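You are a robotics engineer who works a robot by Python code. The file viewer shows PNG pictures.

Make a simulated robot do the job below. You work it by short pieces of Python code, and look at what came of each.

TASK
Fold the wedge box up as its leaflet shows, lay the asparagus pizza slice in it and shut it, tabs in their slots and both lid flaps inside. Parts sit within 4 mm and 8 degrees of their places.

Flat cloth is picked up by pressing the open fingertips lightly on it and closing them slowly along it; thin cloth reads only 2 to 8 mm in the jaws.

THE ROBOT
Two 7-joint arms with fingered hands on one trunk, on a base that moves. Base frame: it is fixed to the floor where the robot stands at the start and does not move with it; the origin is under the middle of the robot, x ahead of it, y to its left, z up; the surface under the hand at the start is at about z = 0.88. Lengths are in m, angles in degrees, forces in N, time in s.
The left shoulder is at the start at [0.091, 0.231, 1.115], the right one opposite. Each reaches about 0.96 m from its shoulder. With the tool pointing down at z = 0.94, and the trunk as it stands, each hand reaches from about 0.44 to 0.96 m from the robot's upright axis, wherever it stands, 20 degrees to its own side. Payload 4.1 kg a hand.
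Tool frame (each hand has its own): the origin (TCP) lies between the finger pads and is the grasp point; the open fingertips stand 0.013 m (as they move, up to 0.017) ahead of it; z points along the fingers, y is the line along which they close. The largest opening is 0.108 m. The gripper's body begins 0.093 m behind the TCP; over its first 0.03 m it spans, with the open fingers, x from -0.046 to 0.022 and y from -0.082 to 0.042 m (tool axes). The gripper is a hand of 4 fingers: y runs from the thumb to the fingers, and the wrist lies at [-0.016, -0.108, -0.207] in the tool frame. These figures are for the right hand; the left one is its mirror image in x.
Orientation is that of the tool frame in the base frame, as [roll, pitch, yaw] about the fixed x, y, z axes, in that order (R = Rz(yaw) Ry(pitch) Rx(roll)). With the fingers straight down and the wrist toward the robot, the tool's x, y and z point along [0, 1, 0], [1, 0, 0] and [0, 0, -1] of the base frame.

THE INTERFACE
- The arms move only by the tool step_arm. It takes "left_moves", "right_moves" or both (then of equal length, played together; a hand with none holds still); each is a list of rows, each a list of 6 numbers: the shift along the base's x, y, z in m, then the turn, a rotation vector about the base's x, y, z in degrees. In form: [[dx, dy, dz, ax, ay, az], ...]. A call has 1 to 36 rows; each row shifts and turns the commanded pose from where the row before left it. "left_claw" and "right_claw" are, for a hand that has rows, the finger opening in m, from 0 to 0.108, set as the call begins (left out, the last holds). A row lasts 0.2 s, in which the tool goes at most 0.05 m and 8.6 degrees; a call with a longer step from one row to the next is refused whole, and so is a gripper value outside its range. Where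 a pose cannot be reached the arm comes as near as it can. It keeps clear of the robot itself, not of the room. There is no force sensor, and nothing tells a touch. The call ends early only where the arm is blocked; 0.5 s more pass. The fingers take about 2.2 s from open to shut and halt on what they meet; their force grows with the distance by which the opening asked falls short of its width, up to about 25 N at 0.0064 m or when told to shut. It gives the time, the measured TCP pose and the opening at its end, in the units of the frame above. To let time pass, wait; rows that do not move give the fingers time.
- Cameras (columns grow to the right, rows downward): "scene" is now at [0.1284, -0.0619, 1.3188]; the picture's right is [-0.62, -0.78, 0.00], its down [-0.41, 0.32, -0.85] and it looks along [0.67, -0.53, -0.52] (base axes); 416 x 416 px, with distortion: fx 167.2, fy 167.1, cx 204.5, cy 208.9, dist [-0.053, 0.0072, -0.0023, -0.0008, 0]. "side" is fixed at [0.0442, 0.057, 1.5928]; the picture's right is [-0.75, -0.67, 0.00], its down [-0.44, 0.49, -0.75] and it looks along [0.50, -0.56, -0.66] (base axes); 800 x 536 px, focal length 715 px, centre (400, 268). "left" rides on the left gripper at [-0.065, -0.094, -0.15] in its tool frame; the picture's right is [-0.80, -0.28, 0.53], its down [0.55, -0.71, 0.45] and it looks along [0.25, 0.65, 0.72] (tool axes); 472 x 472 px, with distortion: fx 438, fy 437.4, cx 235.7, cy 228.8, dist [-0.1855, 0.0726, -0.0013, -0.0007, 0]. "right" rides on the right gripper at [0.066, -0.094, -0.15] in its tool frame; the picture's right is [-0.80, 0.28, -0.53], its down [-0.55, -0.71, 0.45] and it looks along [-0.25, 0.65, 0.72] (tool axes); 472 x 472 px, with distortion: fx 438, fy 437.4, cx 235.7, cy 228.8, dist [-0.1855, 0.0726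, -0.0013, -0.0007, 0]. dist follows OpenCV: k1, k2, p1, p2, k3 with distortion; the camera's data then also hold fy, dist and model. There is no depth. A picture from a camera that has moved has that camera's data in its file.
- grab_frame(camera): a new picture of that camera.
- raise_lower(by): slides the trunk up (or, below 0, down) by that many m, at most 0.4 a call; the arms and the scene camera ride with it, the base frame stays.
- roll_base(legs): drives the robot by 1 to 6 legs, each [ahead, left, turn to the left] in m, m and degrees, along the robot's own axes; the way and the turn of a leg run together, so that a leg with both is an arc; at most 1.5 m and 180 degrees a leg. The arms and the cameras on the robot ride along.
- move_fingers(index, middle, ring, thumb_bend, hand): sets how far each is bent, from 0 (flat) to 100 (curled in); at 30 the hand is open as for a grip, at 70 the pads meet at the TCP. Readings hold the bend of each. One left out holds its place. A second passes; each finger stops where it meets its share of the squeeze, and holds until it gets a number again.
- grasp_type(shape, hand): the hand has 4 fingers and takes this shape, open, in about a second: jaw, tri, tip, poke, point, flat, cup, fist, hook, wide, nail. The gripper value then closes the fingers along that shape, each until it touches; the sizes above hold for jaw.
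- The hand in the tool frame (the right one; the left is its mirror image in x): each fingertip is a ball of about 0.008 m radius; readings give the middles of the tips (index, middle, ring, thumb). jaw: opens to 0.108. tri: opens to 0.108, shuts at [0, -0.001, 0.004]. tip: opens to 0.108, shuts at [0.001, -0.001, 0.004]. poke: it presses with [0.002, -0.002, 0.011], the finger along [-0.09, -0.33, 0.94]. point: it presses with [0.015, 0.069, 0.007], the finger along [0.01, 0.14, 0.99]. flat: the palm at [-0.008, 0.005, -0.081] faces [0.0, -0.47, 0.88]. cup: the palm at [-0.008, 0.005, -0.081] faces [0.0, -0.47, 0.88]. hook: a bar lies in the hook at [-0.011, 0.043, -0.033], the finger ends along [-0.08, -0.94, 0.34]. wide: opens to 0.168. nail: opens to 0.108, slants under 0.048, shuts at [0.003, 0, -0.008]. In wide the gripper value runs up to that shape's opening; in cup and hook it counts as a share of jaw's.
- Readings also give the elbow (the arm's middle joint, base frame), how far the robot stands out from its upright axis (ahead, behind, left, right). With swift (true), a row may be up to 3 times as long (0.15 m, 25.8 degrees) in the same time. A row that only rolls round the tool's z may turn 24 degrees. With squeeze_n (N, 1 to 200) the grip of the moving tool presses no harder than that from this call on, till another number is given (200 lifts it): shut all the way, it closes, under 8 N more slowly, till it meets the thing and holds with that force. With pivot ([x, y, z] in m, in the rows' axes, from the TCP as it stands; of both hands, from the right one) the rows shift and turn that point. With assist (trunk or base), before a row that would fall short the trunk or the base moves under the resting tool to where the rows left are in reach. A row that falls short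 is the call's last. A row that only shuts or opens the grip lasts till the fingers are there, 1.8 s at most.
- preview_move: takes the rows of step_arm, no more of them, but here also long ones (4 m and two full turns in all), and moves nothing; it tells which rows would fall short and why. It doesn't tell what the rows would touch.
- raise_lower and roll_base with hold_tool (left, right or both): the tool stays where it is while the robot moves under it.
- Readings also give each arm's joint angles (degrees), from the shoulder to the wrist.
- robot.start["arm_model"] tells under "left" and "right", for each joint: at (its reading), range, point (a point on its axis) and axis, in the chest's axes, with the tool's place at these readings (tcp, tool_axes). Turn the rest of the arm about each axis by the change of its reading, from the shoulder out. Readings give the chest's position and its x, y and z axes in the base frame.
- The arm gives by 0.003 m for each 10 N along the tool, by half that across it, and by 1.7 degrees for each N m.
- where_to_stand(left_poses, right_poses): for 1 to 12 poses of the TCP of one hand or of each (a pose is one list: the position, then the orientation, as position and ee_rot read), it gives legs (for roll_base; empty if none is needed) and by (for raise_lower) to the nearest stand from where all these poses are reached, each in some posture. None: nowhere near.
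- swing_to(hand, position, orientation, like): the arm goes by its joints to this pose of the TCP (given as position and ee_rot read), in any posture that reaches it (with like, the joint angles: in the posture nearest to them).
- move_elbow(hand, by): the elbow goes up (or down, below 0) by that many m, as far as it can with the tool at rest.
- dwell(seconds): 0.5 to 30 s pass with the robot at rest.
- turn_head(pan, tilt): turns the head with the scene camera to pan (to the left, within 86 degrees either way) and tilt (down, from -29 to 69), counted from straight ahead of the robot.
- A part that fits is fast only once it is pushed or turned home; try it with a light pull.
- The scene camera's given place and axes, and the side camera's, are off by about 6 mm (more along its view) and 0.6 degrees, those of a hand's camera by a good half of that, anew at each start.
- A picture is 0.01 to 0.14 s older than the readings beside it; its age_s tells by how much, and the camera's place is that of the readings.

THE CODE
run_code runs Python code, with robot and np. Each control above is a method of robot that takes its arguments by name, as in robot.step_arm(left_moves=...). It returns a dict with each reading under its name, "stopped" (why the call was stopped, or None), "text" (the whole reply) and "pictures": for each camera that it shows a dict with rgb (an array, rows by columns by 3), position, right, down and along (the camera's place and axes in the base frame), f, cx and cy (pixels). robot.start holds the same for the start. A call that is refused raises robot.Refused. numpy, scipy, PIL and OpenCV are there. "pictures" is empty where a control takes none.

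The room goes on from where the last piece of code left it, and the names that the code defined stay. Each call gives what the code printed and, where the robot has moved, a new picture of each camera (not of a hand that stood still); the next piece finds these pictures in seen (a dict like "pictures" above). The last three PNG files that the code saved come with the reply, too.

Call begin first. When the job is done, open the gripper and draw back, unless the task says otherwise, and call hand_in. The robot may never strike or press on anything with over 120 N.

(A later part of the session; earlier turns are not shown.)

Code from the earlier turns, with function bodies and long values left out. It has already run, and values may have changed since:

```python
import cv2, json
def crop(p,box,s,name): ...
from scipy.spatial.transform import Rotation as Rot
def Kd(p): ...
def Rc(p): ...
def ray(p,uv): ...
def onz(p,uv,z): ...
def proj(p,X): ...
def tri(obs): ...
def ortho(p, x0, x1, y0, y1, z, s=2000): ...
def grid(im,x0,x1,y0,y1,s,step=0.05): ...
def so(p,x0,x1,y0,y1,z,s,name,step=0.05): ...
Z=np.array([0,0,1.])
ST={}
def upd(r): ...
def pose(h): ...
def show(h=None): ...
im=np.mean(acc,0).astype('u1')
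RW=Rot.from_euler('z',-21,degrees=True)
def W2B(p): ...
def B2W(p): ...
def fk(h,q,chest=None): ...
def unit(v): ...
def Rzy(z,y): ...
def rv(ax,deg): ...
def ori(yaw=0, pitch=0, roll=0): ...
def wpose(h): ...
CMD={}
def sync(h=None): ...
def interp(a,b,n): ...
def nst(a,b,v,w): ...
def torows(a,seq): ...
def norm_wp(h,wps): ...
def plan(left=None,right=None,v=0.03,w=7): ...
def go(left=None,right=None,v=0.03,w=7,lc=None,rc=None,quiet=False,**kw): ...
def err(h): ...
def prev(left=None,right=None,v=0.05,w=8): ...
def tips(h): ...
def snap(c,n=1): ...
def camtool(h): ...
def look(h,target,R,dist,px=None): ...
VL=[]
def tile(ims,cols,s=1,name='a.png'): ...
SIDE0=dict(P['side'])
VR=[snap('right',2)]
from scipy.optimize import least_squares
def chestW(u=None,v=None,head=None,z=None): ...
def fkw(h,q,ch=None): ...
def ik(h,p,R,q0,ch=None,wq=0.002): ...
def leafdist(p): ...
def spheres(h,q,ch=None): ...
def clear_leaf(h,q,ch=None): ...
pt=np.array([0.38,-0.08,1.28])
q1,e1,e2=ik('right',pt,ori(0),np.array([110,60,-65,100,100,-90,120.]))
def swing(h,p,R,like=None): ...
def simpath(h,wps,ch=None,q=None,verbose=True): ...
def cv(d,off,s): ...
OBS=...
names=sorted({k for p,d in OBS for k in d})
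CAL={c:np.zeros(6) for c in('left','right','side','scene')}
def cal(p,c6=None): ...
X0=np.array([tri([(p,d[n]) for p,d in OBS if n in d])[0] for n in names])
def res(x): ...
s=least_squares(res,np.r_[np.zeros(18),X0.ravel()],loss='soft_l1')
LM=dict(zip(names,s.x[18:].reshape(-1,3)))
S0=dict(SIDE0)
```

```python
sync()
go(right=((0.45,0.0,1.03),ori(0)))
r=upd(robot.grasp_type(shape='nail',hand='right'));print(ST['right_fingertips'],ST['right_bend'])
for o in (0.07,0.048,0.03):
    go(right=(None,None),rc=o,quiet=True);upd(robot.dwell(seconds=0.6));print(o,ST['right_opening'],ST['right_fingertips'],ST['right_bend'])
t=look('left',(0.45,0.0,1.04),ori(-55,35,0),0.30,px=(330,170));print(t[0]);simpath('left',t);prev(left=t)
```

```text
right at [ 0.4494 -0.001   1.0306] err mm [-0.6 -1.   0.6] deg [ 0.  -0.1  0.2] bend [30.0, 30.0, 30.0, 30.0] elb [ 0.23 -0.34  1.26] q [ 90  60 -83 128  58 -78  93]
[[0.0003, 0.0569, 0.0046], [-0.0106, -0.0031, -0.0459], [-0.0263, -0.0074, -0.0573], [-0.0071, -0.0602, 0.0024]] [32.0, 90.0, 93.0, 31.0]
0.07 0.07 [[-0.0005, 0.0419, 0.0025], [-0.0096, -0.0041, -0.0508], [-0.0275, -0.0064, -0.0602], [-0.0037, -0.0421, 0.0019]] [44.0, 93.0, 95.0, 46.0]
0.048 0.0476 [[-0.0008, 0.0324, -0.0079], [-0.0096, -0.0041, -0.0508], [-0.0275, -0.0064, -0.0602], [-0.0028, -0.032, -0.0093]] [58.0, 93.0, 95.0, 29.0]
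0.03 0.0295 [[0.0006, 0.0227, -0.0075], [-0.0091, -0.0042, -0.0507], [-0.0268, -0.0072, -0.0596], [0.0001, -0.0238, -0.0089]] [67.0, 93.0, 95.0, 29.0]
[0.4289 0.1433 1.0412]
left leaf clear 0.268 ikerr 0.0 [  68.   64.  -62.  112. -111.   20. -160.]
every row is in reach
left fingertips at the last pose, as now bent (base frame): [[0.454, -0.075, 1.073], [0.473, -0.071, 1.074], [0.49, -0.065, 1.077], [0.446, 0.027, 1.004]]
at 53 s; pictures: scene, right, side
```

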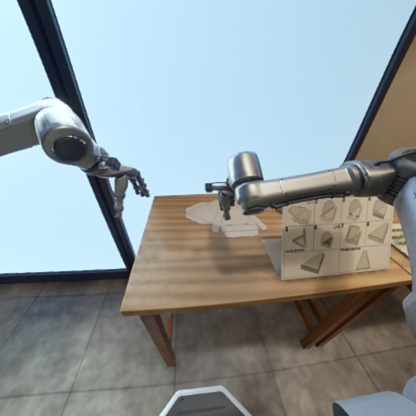

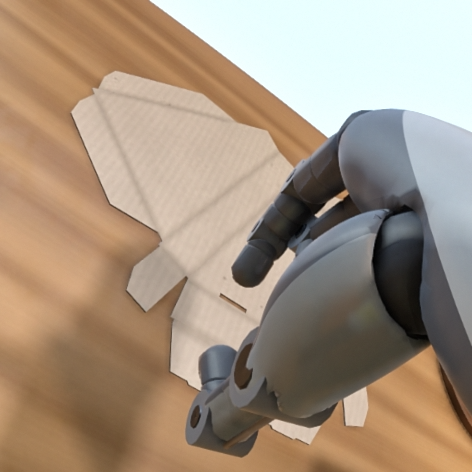

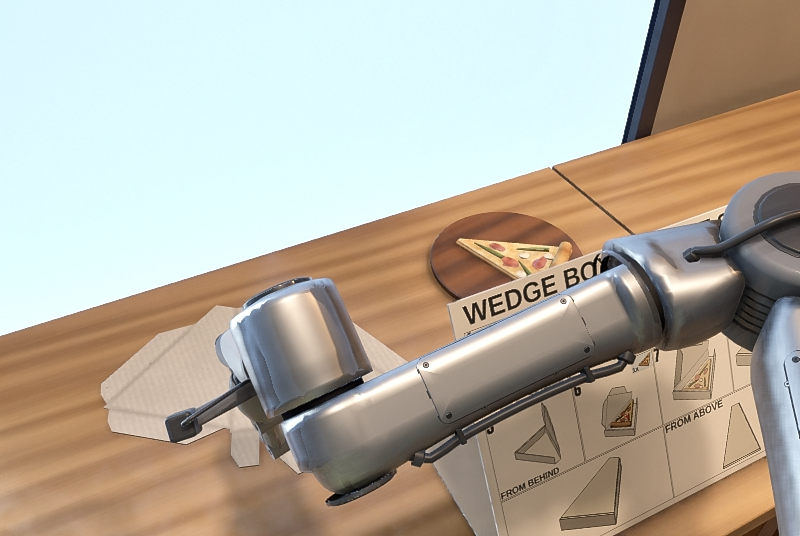

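```python
def hh_clear(ql,qr,ch=None):
    A=spheres('left',ql,ch);B=spheres('right',qr,ch)
    return min(np.linalg.norm(a-b)-ra-rb for a,ra in A for b,rb in B)
t=look('left',(0.45,0.0,1.045),ori(-55,35,0),0.30,px=(330,170))
mn,me,q=simpath('left',t);print(hh_clear(q,ST['right_joint angles']))
sync('left');go(left=t);upd(robot.dwell(seconds=0.5))
p1=snap('left',3)
go(right=(None,None),rc=0.046,quiet=True);upd(robot.dwell(seconds=0.6));p2=snap('left',3)
print(proj(cal(p2),tips('right')))
tile([p1['rgb'][0:300,200:472],p2['rgb'][0:300,200:472]],2,2.7)
```

```text
left leaf clear 0.268 ikerr 0.0 [  68.   64.  -62.  112. -110.   20. -161.]
0.06336804239145347
left at [0.4288 0.1437 1.0476] err mm [-0.1  0.4  1.4] deg [-0.2 -0.5 -0.1] bend [30.0, 30.0, 30.0, 30.0] elb [0.19 0.63 1.17] q [  68   64  -62  113 -111   20 -160]
[[303.8926 185.5381]
 [311.1543 108.3153]
 [317.4177  85.8772]
 [374.2541 148.7251]]
at 57 s; pictures: scene, right, left, side, a.png
```

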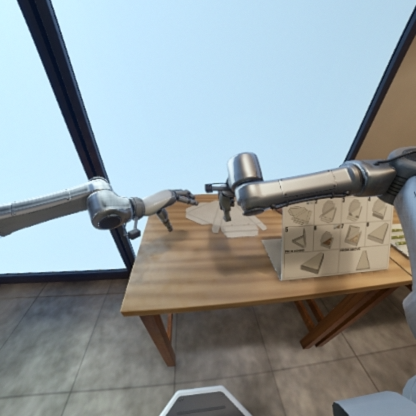

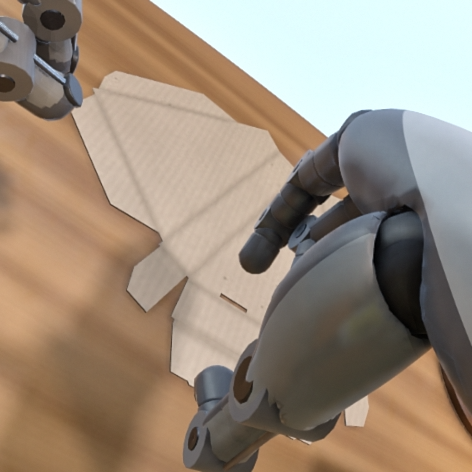

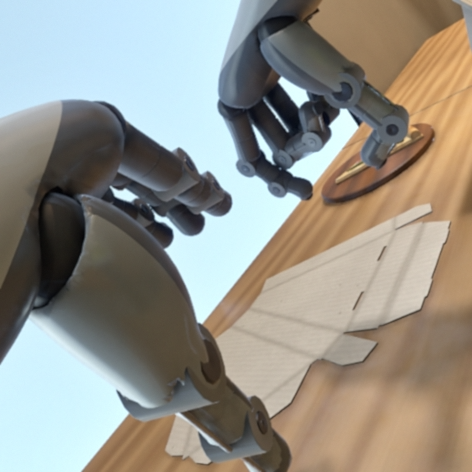

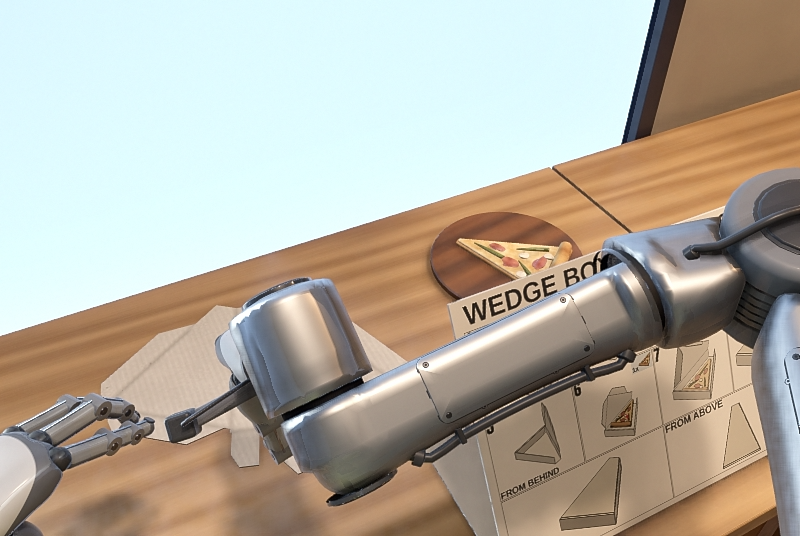

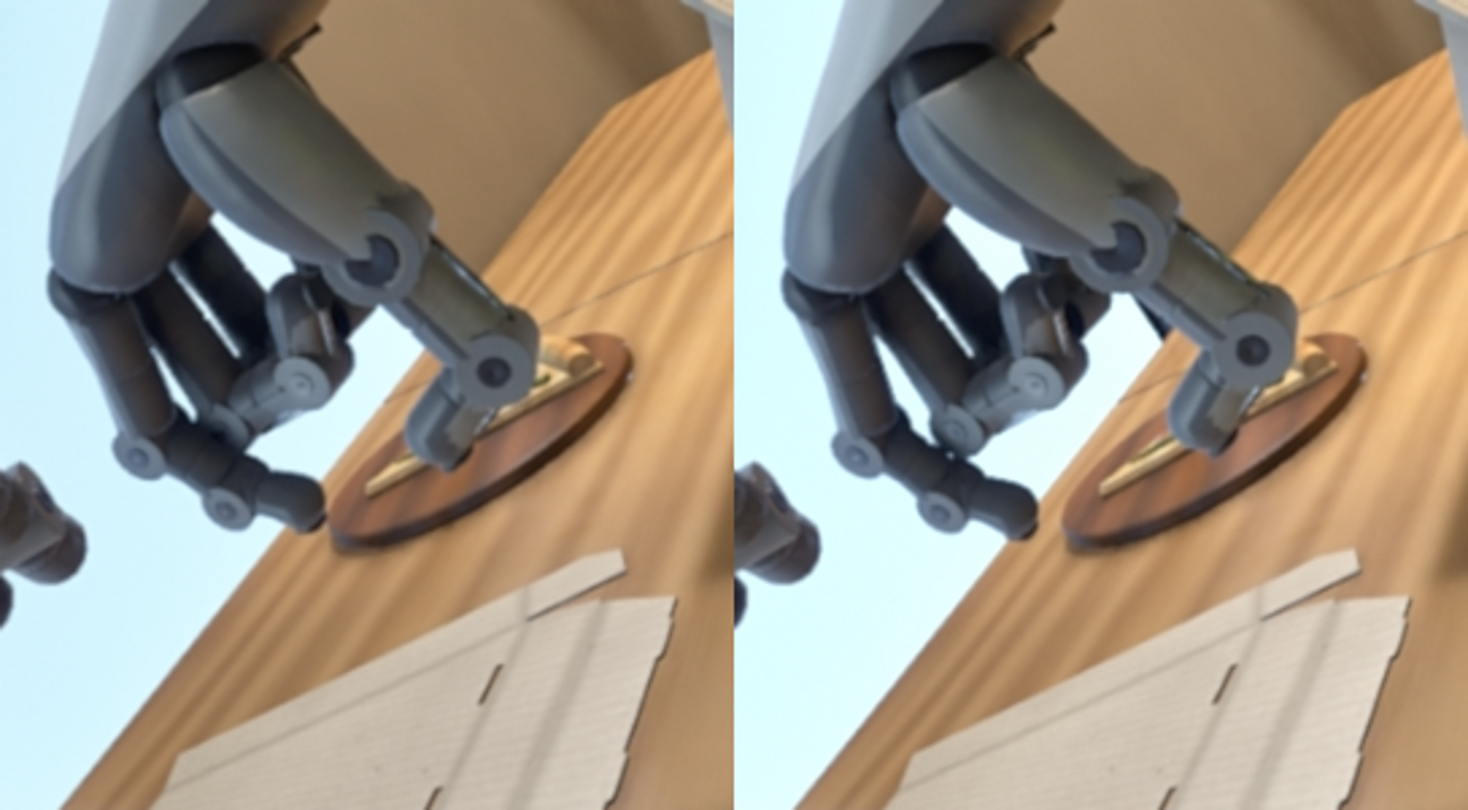

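```python
sync()
go(left=((0.42,0.25,1.08),ori(-30)),right=((0.25,-0.08,1.15),ori(0)))
simpath('right',((0.15,-0.25,1.25),ori(0)))
sync();go(right=((0.15,-0.25,1.25),ori(0)))
Rl=ori(-12,1)
wp=[((0.6,-0.05,1.0),Rl),((0.625,-0.095,0.91),Rl)]
mn,me,q=simpath('left',wp);print(hh_clear(q,ST['right_joint angles']))
if mn>0.04 and me<1:
    sync();go(left=wp)
    sync('left');go(left=((0.625,-0.095,0.90),Rl),v=0.01)
    for z in (0.897,0.895,0.893,0.892,0.891,0.890):
        go(left=((0.625,-0.095,z),Rl),quiet=True);p,R=wpose('left');print(z,p,tips('left')[:,2],ST['left_bend'],ST['left_opening'])
```

```text
left at [0.4232 0.2009 1.0633] err mm [  3.2 -49.1 -16.7] deg [-10.7 -11.6 -11.1] bend [30.0, 30.0, 30.0, 30.0] elb [0.18 0.63 1.23] q [  78   68  -63  113 -103   46 -150]
right at [ 0.3482 -0.0409  1.092 ] err mm [ 98.2  39.1 -58. ] deg [-0.1 -0.1  0.2] bend [58.0, 93.0, 95.0, 27.0] elb [ 0.22 -0.35  1.13] q [  64   53  -35  144   65 -116   86]
right leaf clear 0.100 ikerr 25.0 [-31.  98.  94. 142. 117. -97.  58.]
right at [ 0.3481 -0.0427  1.0928] err mm [ 198.1  207.3 -157.2] deg [-0.1 -0.1  0.2] bend [58.0, 93.0, 95.0, 27.0] elb [ 0.22 -0.36  1.13] q [  64   53  -35  144   65 -115   86]
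left leaf clear 0.078 ikerr 2.8 [  91.  -11.  -16.    7. -164.   52. -156.]
3.881066430387603e-05
at 60 s; pictures: scene, right, left, side
```

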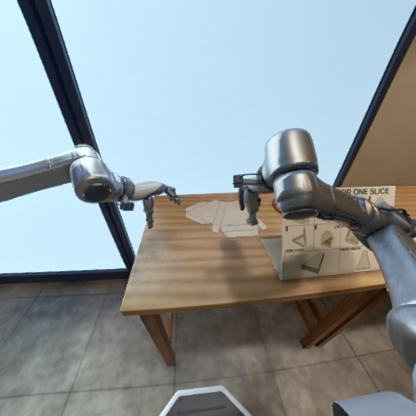

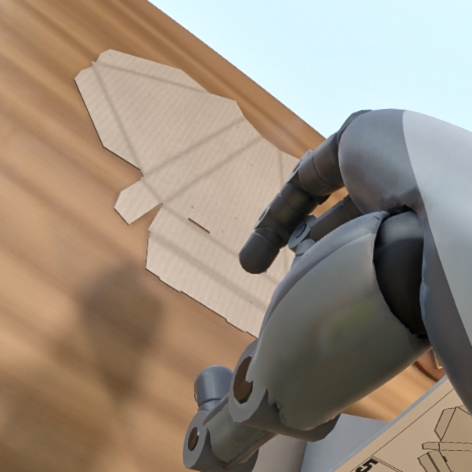

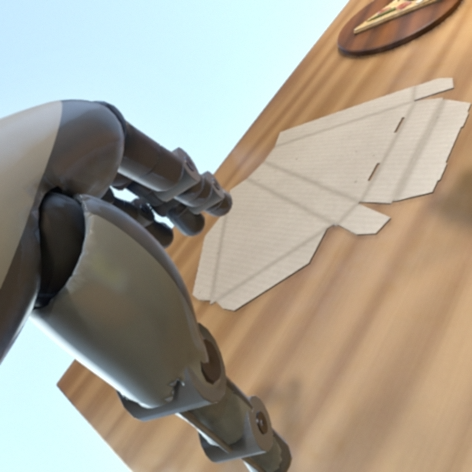

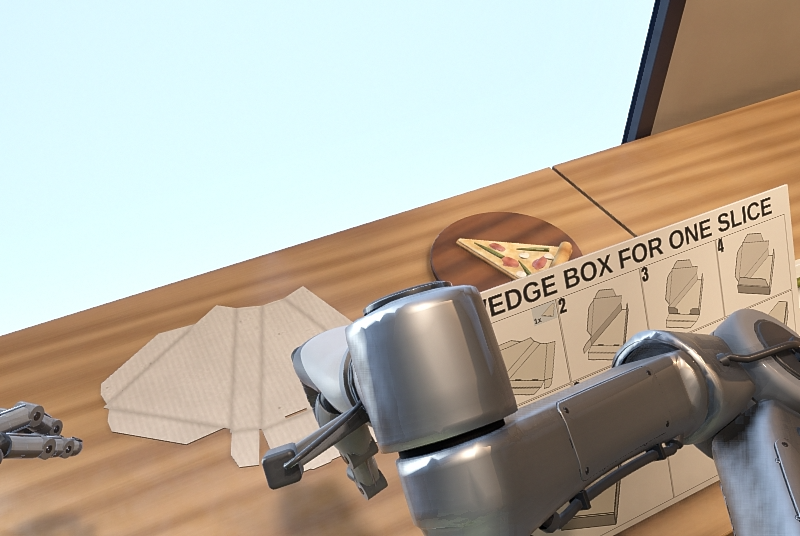

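```python
class Abort(Exception): pass
def check(left=None,right=None,minleaf=0.03,minhh=0.0,verbose=True):
    seq=plan(left,right,0.04,8);n=len(next(iter(seq.values())))
    q={h:np.array(ST[h+'_joint angles'],float) for h in('left','right')};ml=9;mh=9;me=0
    for i in range(n):
        for h in seq:
            q[h],e1,e2=ik(h,seq[h][i][0],seq[h][i][1],q[h]);me=max(me,e1,e2);ml=min(ml,clear_leaf(h,q[h]))
        mh=min(mh,hh_clear(q['left'],q['right']))
    idx=np.unique(np.linspace(0,n-1,min(n,36)).round().astype(int))
    txt=robot.preview_move(**{h+'_moves':torows(CMD[h],[seq[h][i] for i in idx]) for h in seq})['text']
    ok=('fall short' not in txt) and ml>minleaf and mh>minhh
    if verbose or not ok: print('check ok' if ok else 'check FAIL','leaf %.3f hh %.3f ik %.1f'%(ml,mh,me),{h:np.round(q[h]).astype(int).tolist() for h in seq},txt.split('\n')[0][:300] if 'short' in txt else '')
    return ok
def mv(left=None,right=None,minleaf=0.03,minhh=0.0,fresh=True,**kw):
    hs=[h for h,x in(('left',left),('right',right)) if x is not None]
    if fresh:
        left=norm_wp('left',left);right=norm_wp('right',right)
        for h in hs: sync(h)
    if not check(left,right,minleaf,minhh,verbose=False): raise Abort()
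    if not go(left,right,**kw): raise Abort('stopped')
    for h in hs:
        if np.linalg.norm(wpose(h)[0]-CMD[h][0])>0.012: err(h);sync(h);raise Abort('fell short')
sync()
mv(right=[((0.42,-0.05,1.16),ori(5)),((0.42,-0.10,1.28),ori(10)),((0.36,-0.30,1.30),ori(10))])
r=upd(robot.move_elbow(hand='right',by=0.08));err('right')
Rl=ori(-12,1)
mv(left=[((0.55,0.12,1.0),Rl),((0.655,0.035,0.91),Rl)])
mv(left=((0.655,0.035,0.90),Rl),v=0.01)
for z in (0.897,0.895,0.893,0.892,0.891,0.890):
    go(left=((0.655,0.035,z),Rl),quiet=True);p,R=wpose('left');print(z,p,tips('left')[:,2],ST['left_bend'],ST['left_opening'])
```

```text
right at [ 0.3603 -0.2998  1.2999] err mm [ 0.3  0.2 -0.1] deg [0.1 0.4 0. ] bend [58.0, 93.0, 95.0, 27.0] elb [ 0.02 -0.47  1.3 ] q [ 77  96 -30 112 102 -92  33]
right at [ 0.3574 -0.2994  1.3012] err mm [-2.6  0.6  1.2] deg [0.2 0.4 0. ] bend [58.0, 93.0, 95.0, 27.0] elb [-0.04 -0.45  1.38] q [ 151  100 -117  112  108  -75   28]
left at [0.6573 0.0364 0.909 ] err mm [ 2.3  1.4 -1. ] deg [0.1 0.1 0.2] bend [30.0, 30.0, 30.0, 30.0] elb [0.3  0.3  1.16] q [  86   13  -70   34 -114   54 -148]
left at [0.6526 0.0337 0.9012] err mm [-2.4 -1.3  1.2] deg [ 0.1 -0.   0.1] bend [30.0, 30.0, 30.0, 30.0] elb [0.3  0.3  1.15] q [  86   13  -71   36 -115   53 -146]
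0.897 [0.6537 0.0349 0.8983] [0.895  0.8947 0.8995 0.8953] [30.0, 30.0, 30.0, 30.0] 0.1078
0.895 [0.6544 0.034  0.8954] [0.8921 0.8918 0.8966 0.8924] [30.0, 30.0, 30.0, 30.0] 0.1078
0.893 [0.6559 0.0351 0.8942] [0.891  0.8913 0.8955 0.8911] [30.0, 30.0, 30.0, 30.0] 0.1075
0.892 [0.6558 0.035  0.8939] [0.8907 0.891  0.8952 0.8908] [30.0, 30.0, 30.0, 30.0] 0.1075
0.891 [0.6556 0.035  0.8937] [0.8908 0.8911 0.8952 0.8904] [30.0, 30.0, 30.0, 30.0] 0.1075
0.89 [0.6551 0.035  0.8932] [0.8904 0.8907 0.8948 0.8897] [30.0, 30.0, 30.0, 30.0] 0.1074
at 74 s; pictures: scene, right, left, side
```

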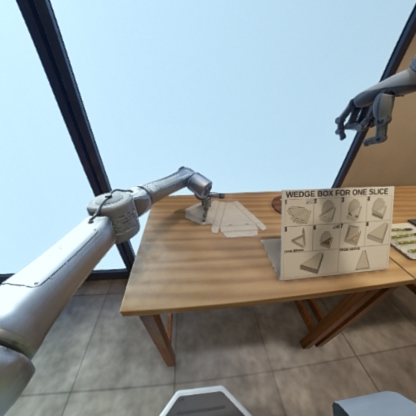

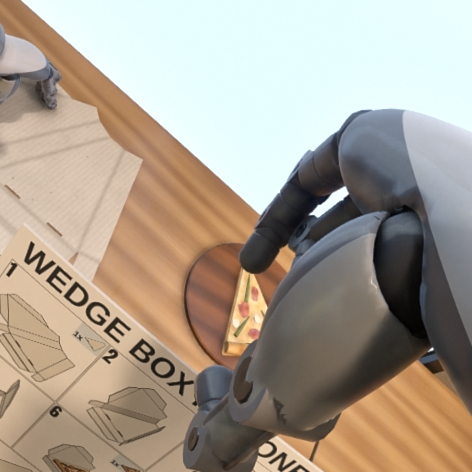

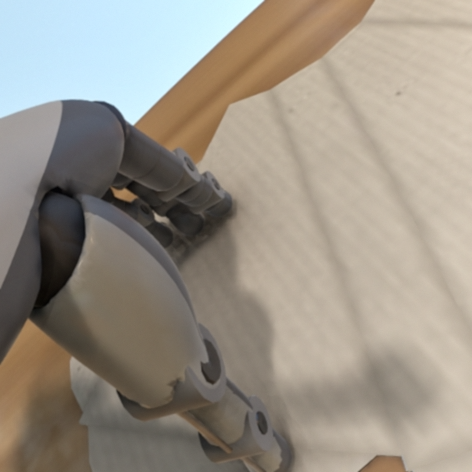

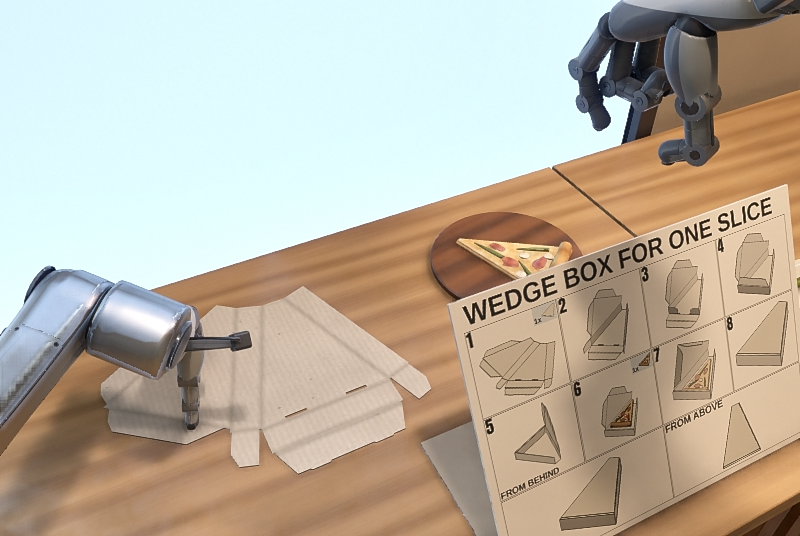

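```python
def mv(left=None,right=None,minleaf=0.03,minhh=0.0,**kw):
    hs=[h for h,x in(('left',left),('right',right)) if x is not None]
    if not check(left,right,minleaf,minhh,verbose=False): raise Abort()
    if not go(left,right,**kw): raise Abort('stopped')
    for h in hs:
        if np.linalg.norm(wpose(h)[0]-CMD[h][0])>0.012: err(h);sync(h);raise Abort('fell short')
def rel(h,d,R=None): return (CMD[h][0]+np.array(d,float),CMD[h][1] if R is None else R*CMD[h][1])
mv(left=rel('left',(-0.02,0.06,0.0005)),v=0.012)
```

```text
left at [0.6339 0.0929 0.8931] err mm [-1.1 -2.1  2.6] deg [ 0.  -0.3  0.1] bend [30.0, 30.0, 30.0, 31.0] elb [0.3  0.38 1.15] q [  82   25  -74   53 -117   54 -140]
at 76 s; pictures: scene, left, side
```

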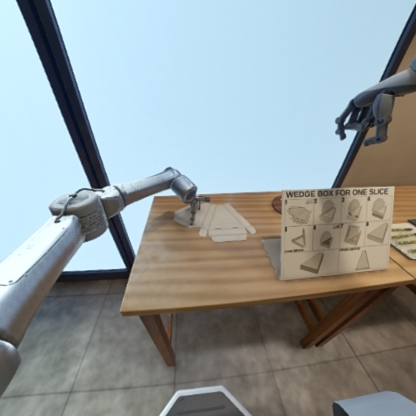

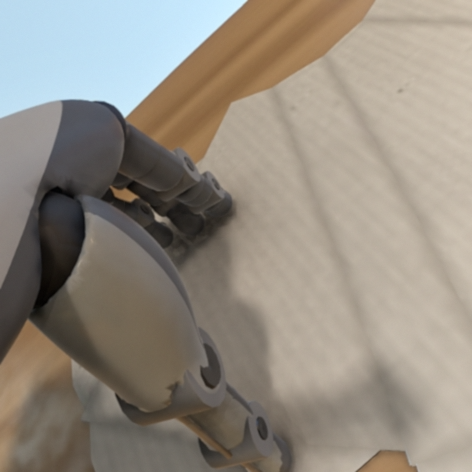

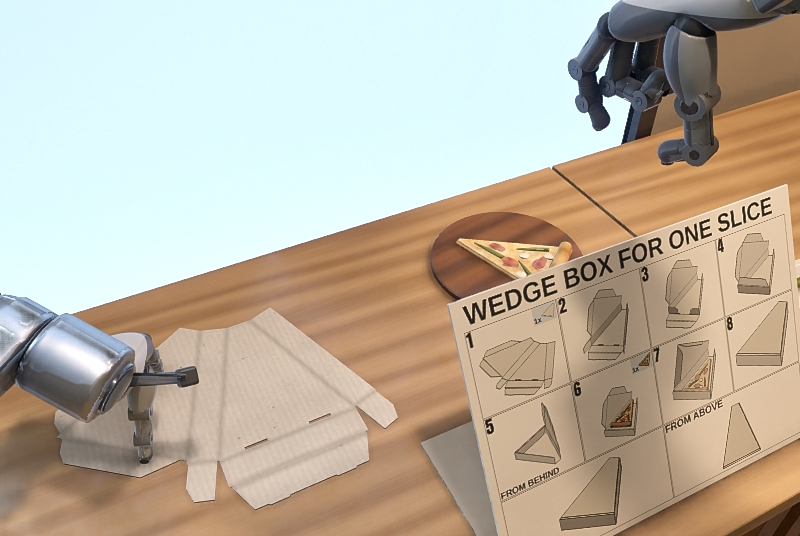

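```python
mv(left=rel('left',(-0.14,0.13,0.0005)),v=0.015)
mv(left=rel('left',(0,0,0.15)))
print(ST['chest position'],ST['robot x, y, heading'])
r=upd(robot.roll_base(legs=[[-0.05,0.09,0]]));sync()
print(chestW());show()
```

```text
left at [0.4929 0.2249 0.8931] err mm [-2.1 -0.1  2.1] deg [-0.  -0.6  0.2] bend [30.0, 30.0, 30.0, 31.0] elb [0.24 0.56 1.17] q [  76   52  -75   99 -125   60 -120]
left at [0.4925 0.2241 1.0427] err mm [-2.5 -0.9  1.7] deg [ 0.1 -0.   0.2] bend [30.0, 30.0, 30.0, 31.0] elb [0.24 0.56 1.25] q [  87   57  -70   98 -110   69 -128]
[-0.1113, 0.1655, 1.1699] [-0.117, 0.1724, -20.9]
(array([-0.2137,  0.2039,  1.1701]), array([[ 0.9999,  0.0018,  0.004 ],
       [-0.0018,  0.9999, -0.0013],
       [-0.0041,  0.0013,  1.    ]]))
left [0.5264, 0.1334, 1.0413] [179.1, -0.1, 57.2] open 0.1058 q [87.4, 57.0, -69.6, 97.7, -109.8, 69.0, -127.8] elb [0.4092, 0.5419, 1.2536]
right [0.2133, -0.3089, 1.3007] [-179.7, -0.2, 78.8] open 0.0467 q [152.1, 100.3, -118.6, 112.8, 108.2, -74.7, 28.4] elb [-0.2172, -0.3101, 1.3724]
at 82 s; pictures: scene, right, left, side
```

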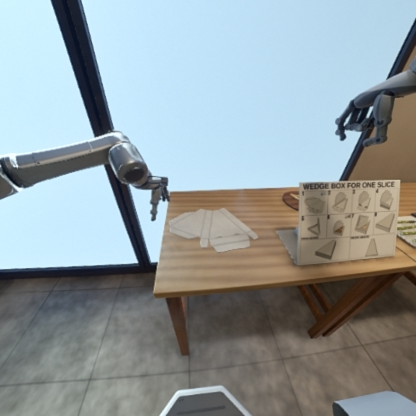

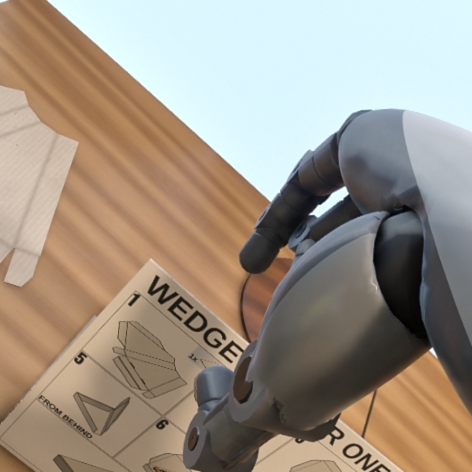

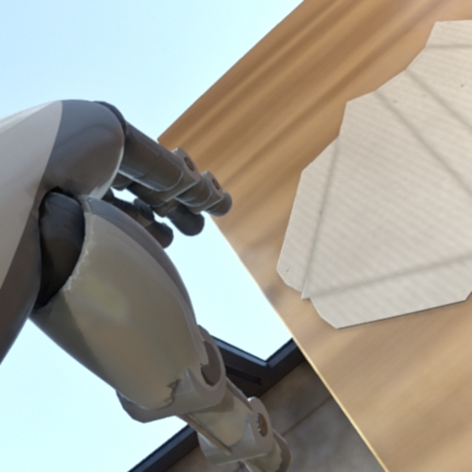

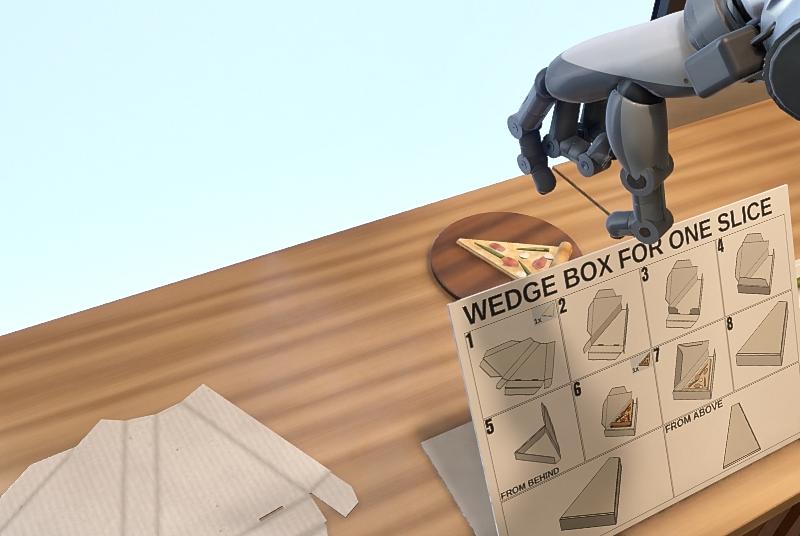

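```python
Rr=Rzy([0.45,-0.25,-0.85],[0.45,0.89,0]);Rr=ori(55,0,0)
mv(right=((0.36,-0.10,1.27),ori(55,0,-25)))
ims=[];SH={}
for shp,o in [('nail',0.046),('nail',0.0),('point',None),('poke',None),('flat',None),('hook',None),('jaw',0.108),('jaw',0.0),('tip',0.03)]:
    upd(robot.grasp_type(shape=shp,hand='right'))
    if o is not None: go(right=(None,None),rc=o,quiet=True);upd(robot.dwell(seconds=0.8))
    p=cal(snap('side'));SH[(shp,o)]=(np.array(ST['right_fingertips']),p,wpose('right'));print(shp,o,ST['right_fingertips'],ST['right_bend'])
    tp,R=wpose('right')
    # resample on the tool's y-z plane
    s=1900;ys=0.14-np.arange(480)/s;zs=-0.18+np.arange(400)/s;Y,Zz=np.meshgrid(ys,zs)
    uv=proj(p,tp+R.apply(np.c_[np.zeros(Y.size),Y.ravel(),Zz.ravel()])).astype('f4')
    o_=cv2.remap(p['rgb'],uv[:,0].reshape(Y.shape),uv[:,1].reshape(Y.shape),cv2.INTER_CUBIC)
    for y in np.arange(-0.1,0.14,0.02): o_[::5,int((0.14-y)*s)%480]=(255,0,0) if abs(y)>1e-6 else (0,0,255)
    for z in np.arange(-0.16,0.03,0.02): o_[int((z+0.18)*s),::5]=(255,0,0) if abs(z)>1e-6 else (0,0,255)
    cv2.putText(o_,shp,(5,20),0,0.7,(0,0,0),2);ims.append(o_)
print(R.inv().apply(unit(tp-p['position'])))
tile(ims,3,1)
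```

```text
right at [ 0.3578 -0.0975  1.2704] err mm [-2.2  2.5  0.4] deg [-0.  -0.2 -0.1] bend [58.0, 93.0, 95.0, 27.0] elb [-0.04 -0.34  1.4 ] q [ 141   92 -112  121  106  -54   -7]
nail 0.046 [[0.0, 0.0312, -0.0082], [-0.0095, -0.0046, -0.0499], [-0.0268, -0.0072, -0.0596], [-0.0021, -0.0314, -0.0091]] [59.0, 93.0, 95.0, 31.0]
nail 0.0 [[0.0036, 0.0026, -0.0074], [-0.0092, -0.004, -0.0601], [-0.0277, -0.0058, -0.0689], [0.0034, -0.0074, -0.0098]] [75.0, 99.0, 100.0, 27.0]
point None [[0.0148, 0.0722, -0.0015], [-0.0108, -0.0083, -0.0542], [-0.0274, -0.0098, -0.0652], [0.012, 0.0369, -0.0316]] [25.0, 95.0, 98.0, 97.0]
poke None [[0.0032, 0.0033, 0.004], [-0.0105, -0.004, -0.0491], [-0.027, -0.0082, -0.0538], [0.0064, 0.0016, -0.042]] [71.0, 92.0, 92.0, 100.0]
flat None [[0.0115, 0.098, -0.0203], [-0.0115, 0.1112, -0.0177], [-0.0345, 0.0975, -0.0184], [0.0145, 0.0516, -0.0285]] [3.0, 2.0, 7.0, 75.0]
hook None [[0.0085, 0.0531, -0.0122], [-0.0112, 0.0417, -0.0116], [-0.03, 0.0363, -0.0163], [0.013, 0.0498, -0.025]] [41.0, 50.0, 54.0, 26.0]
jaw 0.108 [[0.0091, 0.0603, 0.004], [-0.01, 0.0614, 0.004], [-0.0264, 0.0618, 0.0003], [-0.0067, -0.0608, 0.0011]] [30.0, 30.0, 30.0, 33.0]
jaw 0.0 [[0.0094, 0.0499, 0.0052], [-0.0093, 0.0042, 0.0052], [-0.0266, 0.0038, -0.0001], [0.0012, -0.0064, 0.0041]] [38.0, 71.0, 71.0, 72.0]
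tip 0.03 [[0.0, 0.0217, 0.0034], [-0.009, -0.0042, -0.0512], [-0.0268, -0.0083, -0.059], [-0.001, -0.0228, 0.0039]] [59.0, 93.0, 95.0, 59.0]
[-0.4112  0.1102  0.9049]
at 112 s; pictures: scene, right, side, a.png
```

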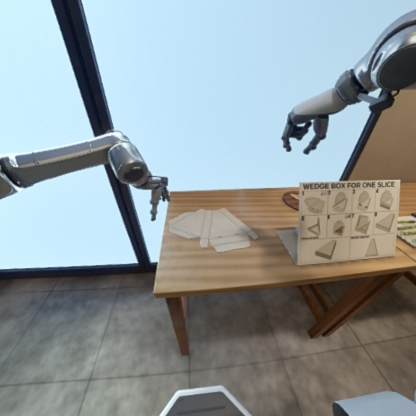

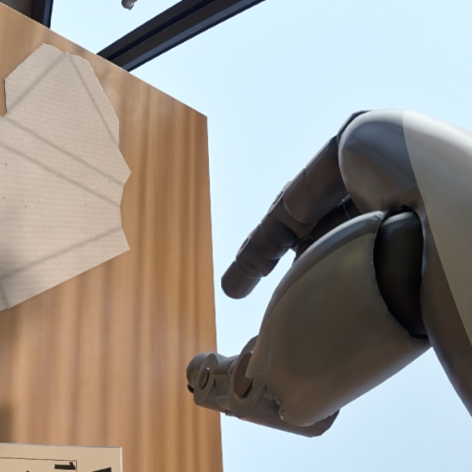

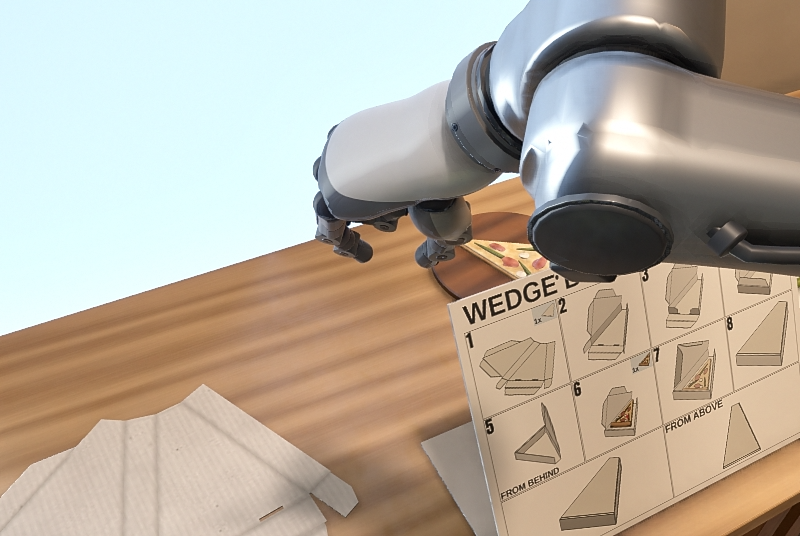

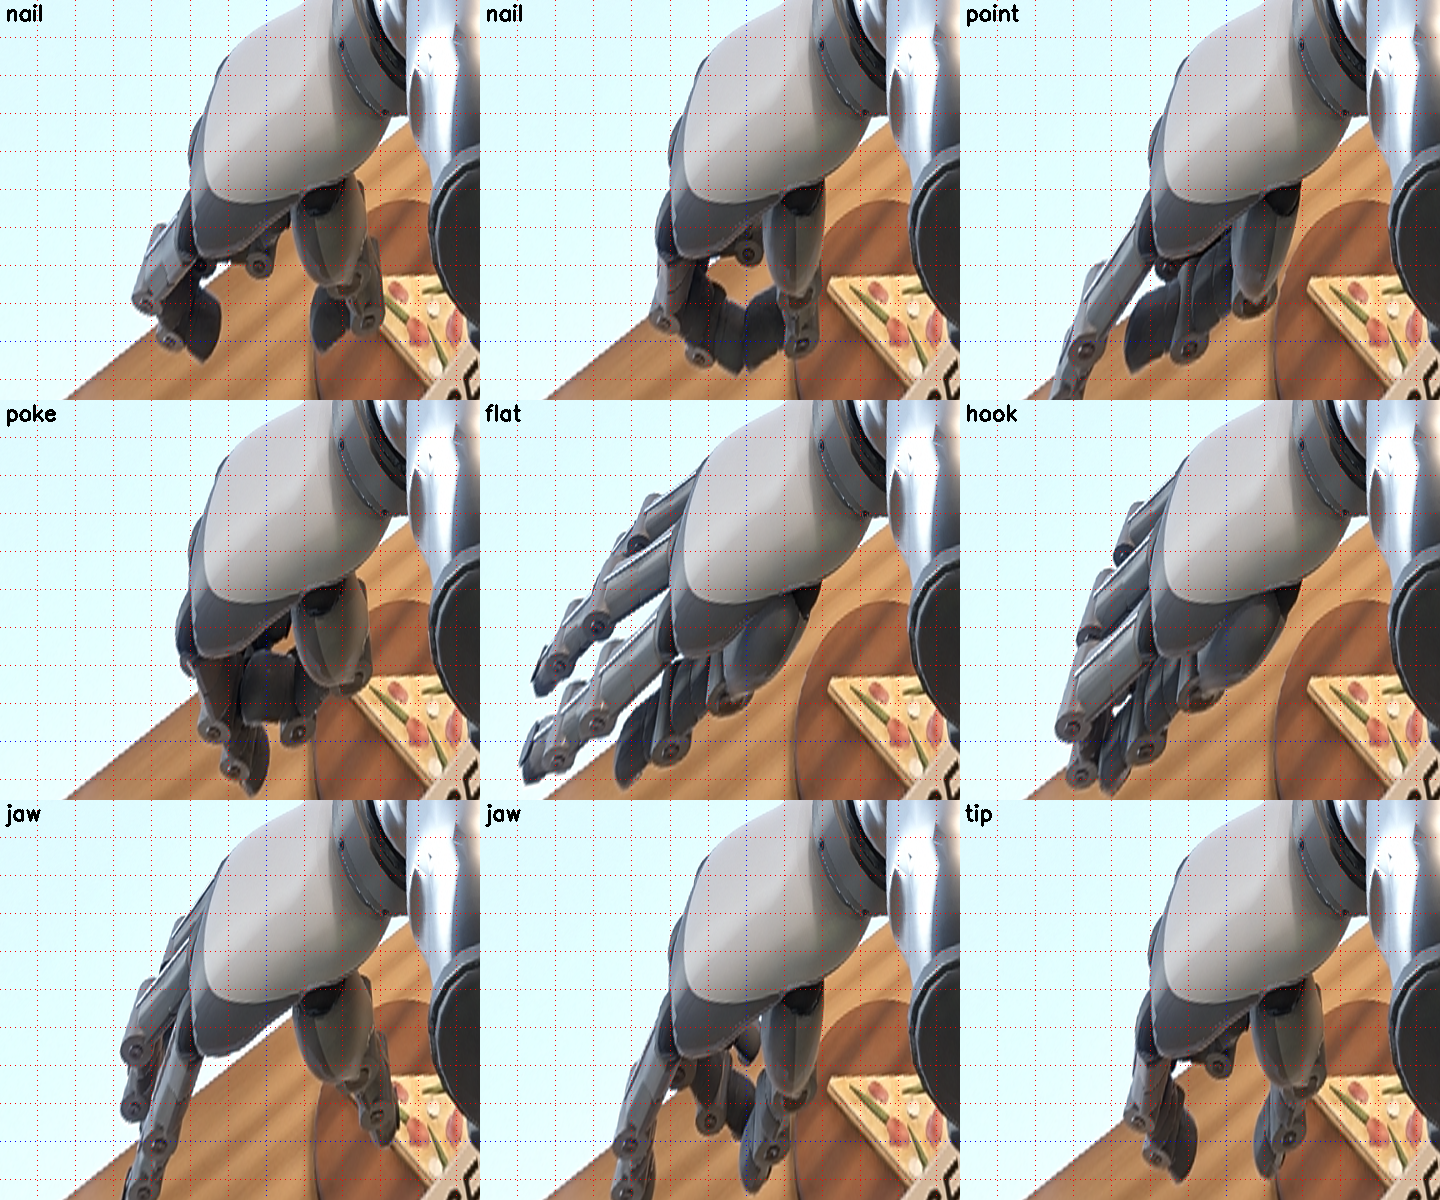

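```python
pp=np.array([0.30,-0.06,1.24]);vd=unit(pp+[0.03,0,0.05]-cal(SIDE0)['position'])
yy=unit(np.cross(Z,vd));zz=np.cross(-vd,yy);Rr=Rzy(zz,yy);print(zz,yy)
print(check(right=(pp,Rr)))
mv(right=(pp,Rr))
def profile(p,h,label):
    tp,R=wpose(h);s=1900;ys=0.14-np.arange(480)/s;zs=-0.16+np.arange(360)/s;Y,Zz=np.meshgrid(ys,zs)
    uv=proj(p,tp+R.apply(np.c_[np.full(Y.size,0.003),Y.ravel(),Zz.ravel()])).astype('f4')
    o_=cv2.remap(p['rgb'],uv[:,0].reshape(Y.shape),uv[:,1].reshape(Y.shape),cv2.INTER_CUBIC)
    for y in np.arange(-0.1,0.14,0.02): o_[::5,int((0.14-y)*s)%480]=(255,0,0) if abs(y)>1e-6 else (0,0,255)
    for z in np.arange(-0.14,0.03,0.02): o_[int((z+0.16)*s),::5]=(255,0,0) if abs(z)>1e-6 else (0,0,255)
    cv2.putText(o_,label,(5,20),0,0.7,(0,0,0),2);return o_
ims=[]
for shp,o in [('tip',0.03),('nail',0.046),('nail',0.0),('point',None),('poke',None),('flat',None),('jaw',0.108),('jaw',0.02),('tip',0.0)]:
    upd(robot.grasp_type(shape=shp,hand='right'))
    if o is not None: go(right=(None,None),rc=o,quiet=True);upd(robot.dwell(seconds=0.8))
    else: upd(robot.dwell(seconds=1))
    p=cal(snap('side'));print(shp,o,ST['right_fingertips'],ST['right_bend']);ims.append(profile(p,'right',shp))
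tile(ims,3,1)
```

```text
[-0.6131  0.2596 -0.7461] [ 0.3899  0.9209 -0.    ]
check ok leaf 0.146 hh 0.234 ik 0.0 {'right': [105, 79, -83, 84, 164, -90, -18]} 
True
right at [ 0.2991 -0.0564  1.2396] err mm [-0.9  3.6 -0.4] deg [ 0.3  0.  -0. ] bend [59.0, 93.0, 95.0, 59.0] elb [ 0.06 -0.32  1.35] q [107  80 -84  86 165 -89 -17]
tip 0.03 [[0.0003, 0.0222, 0.0054], [-0.0101, -0.0044, -0.0509], [-0.027, -0.0079, -0.0598], [-0.0014, -0.0229, 0.0033]] [59.0, 93.0, 95.0, 60.0]
nail 0.046 [[-0.0004, 0.0308, -0.0079], [-0.0101, -0.0044, -0.0509], [-0.027, -0.0079, -0.0598], [-0.0019, -0.0307, -0.009]] [59.0, 93.0, 95.0, 28.0]
nail 0.0 [[0.0024, 0.0117, 0.0069], [-0.0089, -0.0031, -0.063], [-0.0274, -0.0049, -0.0705], [0.0019, -0.0089, -0.0104]] [60.0, 100.0, 100.0, 59.0]
point None [[0.0146, 0.0664, -0.0002], [-0.011, -0.0073, -0.0609], [-0.0264, -0.0104, -0.0671], [0.0108, 0.0352, -0.0301]] [28.0, 99.0, 100.0, 100.0]
poke None [[0.0025, 0.0006, 0.0034], [-0.0101, -0.0037, -0.0508], [-0.0269, -0.0074, -0.0591], [0.0057, -0.0036, -0.0431]] [71.0, 93.0, 95.0, 100.0]
flat None [[0.0133, 0.105, -0.0273], [-0.0103, 0.1142, -0.0221], [-0.0351, 0.1046, -0.0261], [0.0136, 0.0531, -0.03]] [0.0, 0.0, 0.0, 30.0]
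jaw 0.108 [[0.0088, 0.0609, 0.0042], [-0.0105, 0.0615, 0.0042], [-0.0274, 0.0627, -0.0001], [-0.0075, -0.0614, 0.0019]] [30.0, 30.0, 30.0, 30.0]
jaw 0.02 [[0.0089, 0.0181, 0.0032], [-0.0089, 0.0174, 0.0038], [-0.0272, 0.0182, -0.0008], [-0.0018, -0.0188, 0.0038]] [63.0, 62.0, 63.0, 63.0]
tip 0.0 [[0.0012, 0.0023, 0.0037], [-0.0101, -0.0036, -0.056], [-0.0266, -0.0073, -0.066], [0.0013, -0.0092, 0.0041]] [70.0, 96.0, 99.0, 70.0]
at 148 s; pictures: scene, right, side, a.png
```

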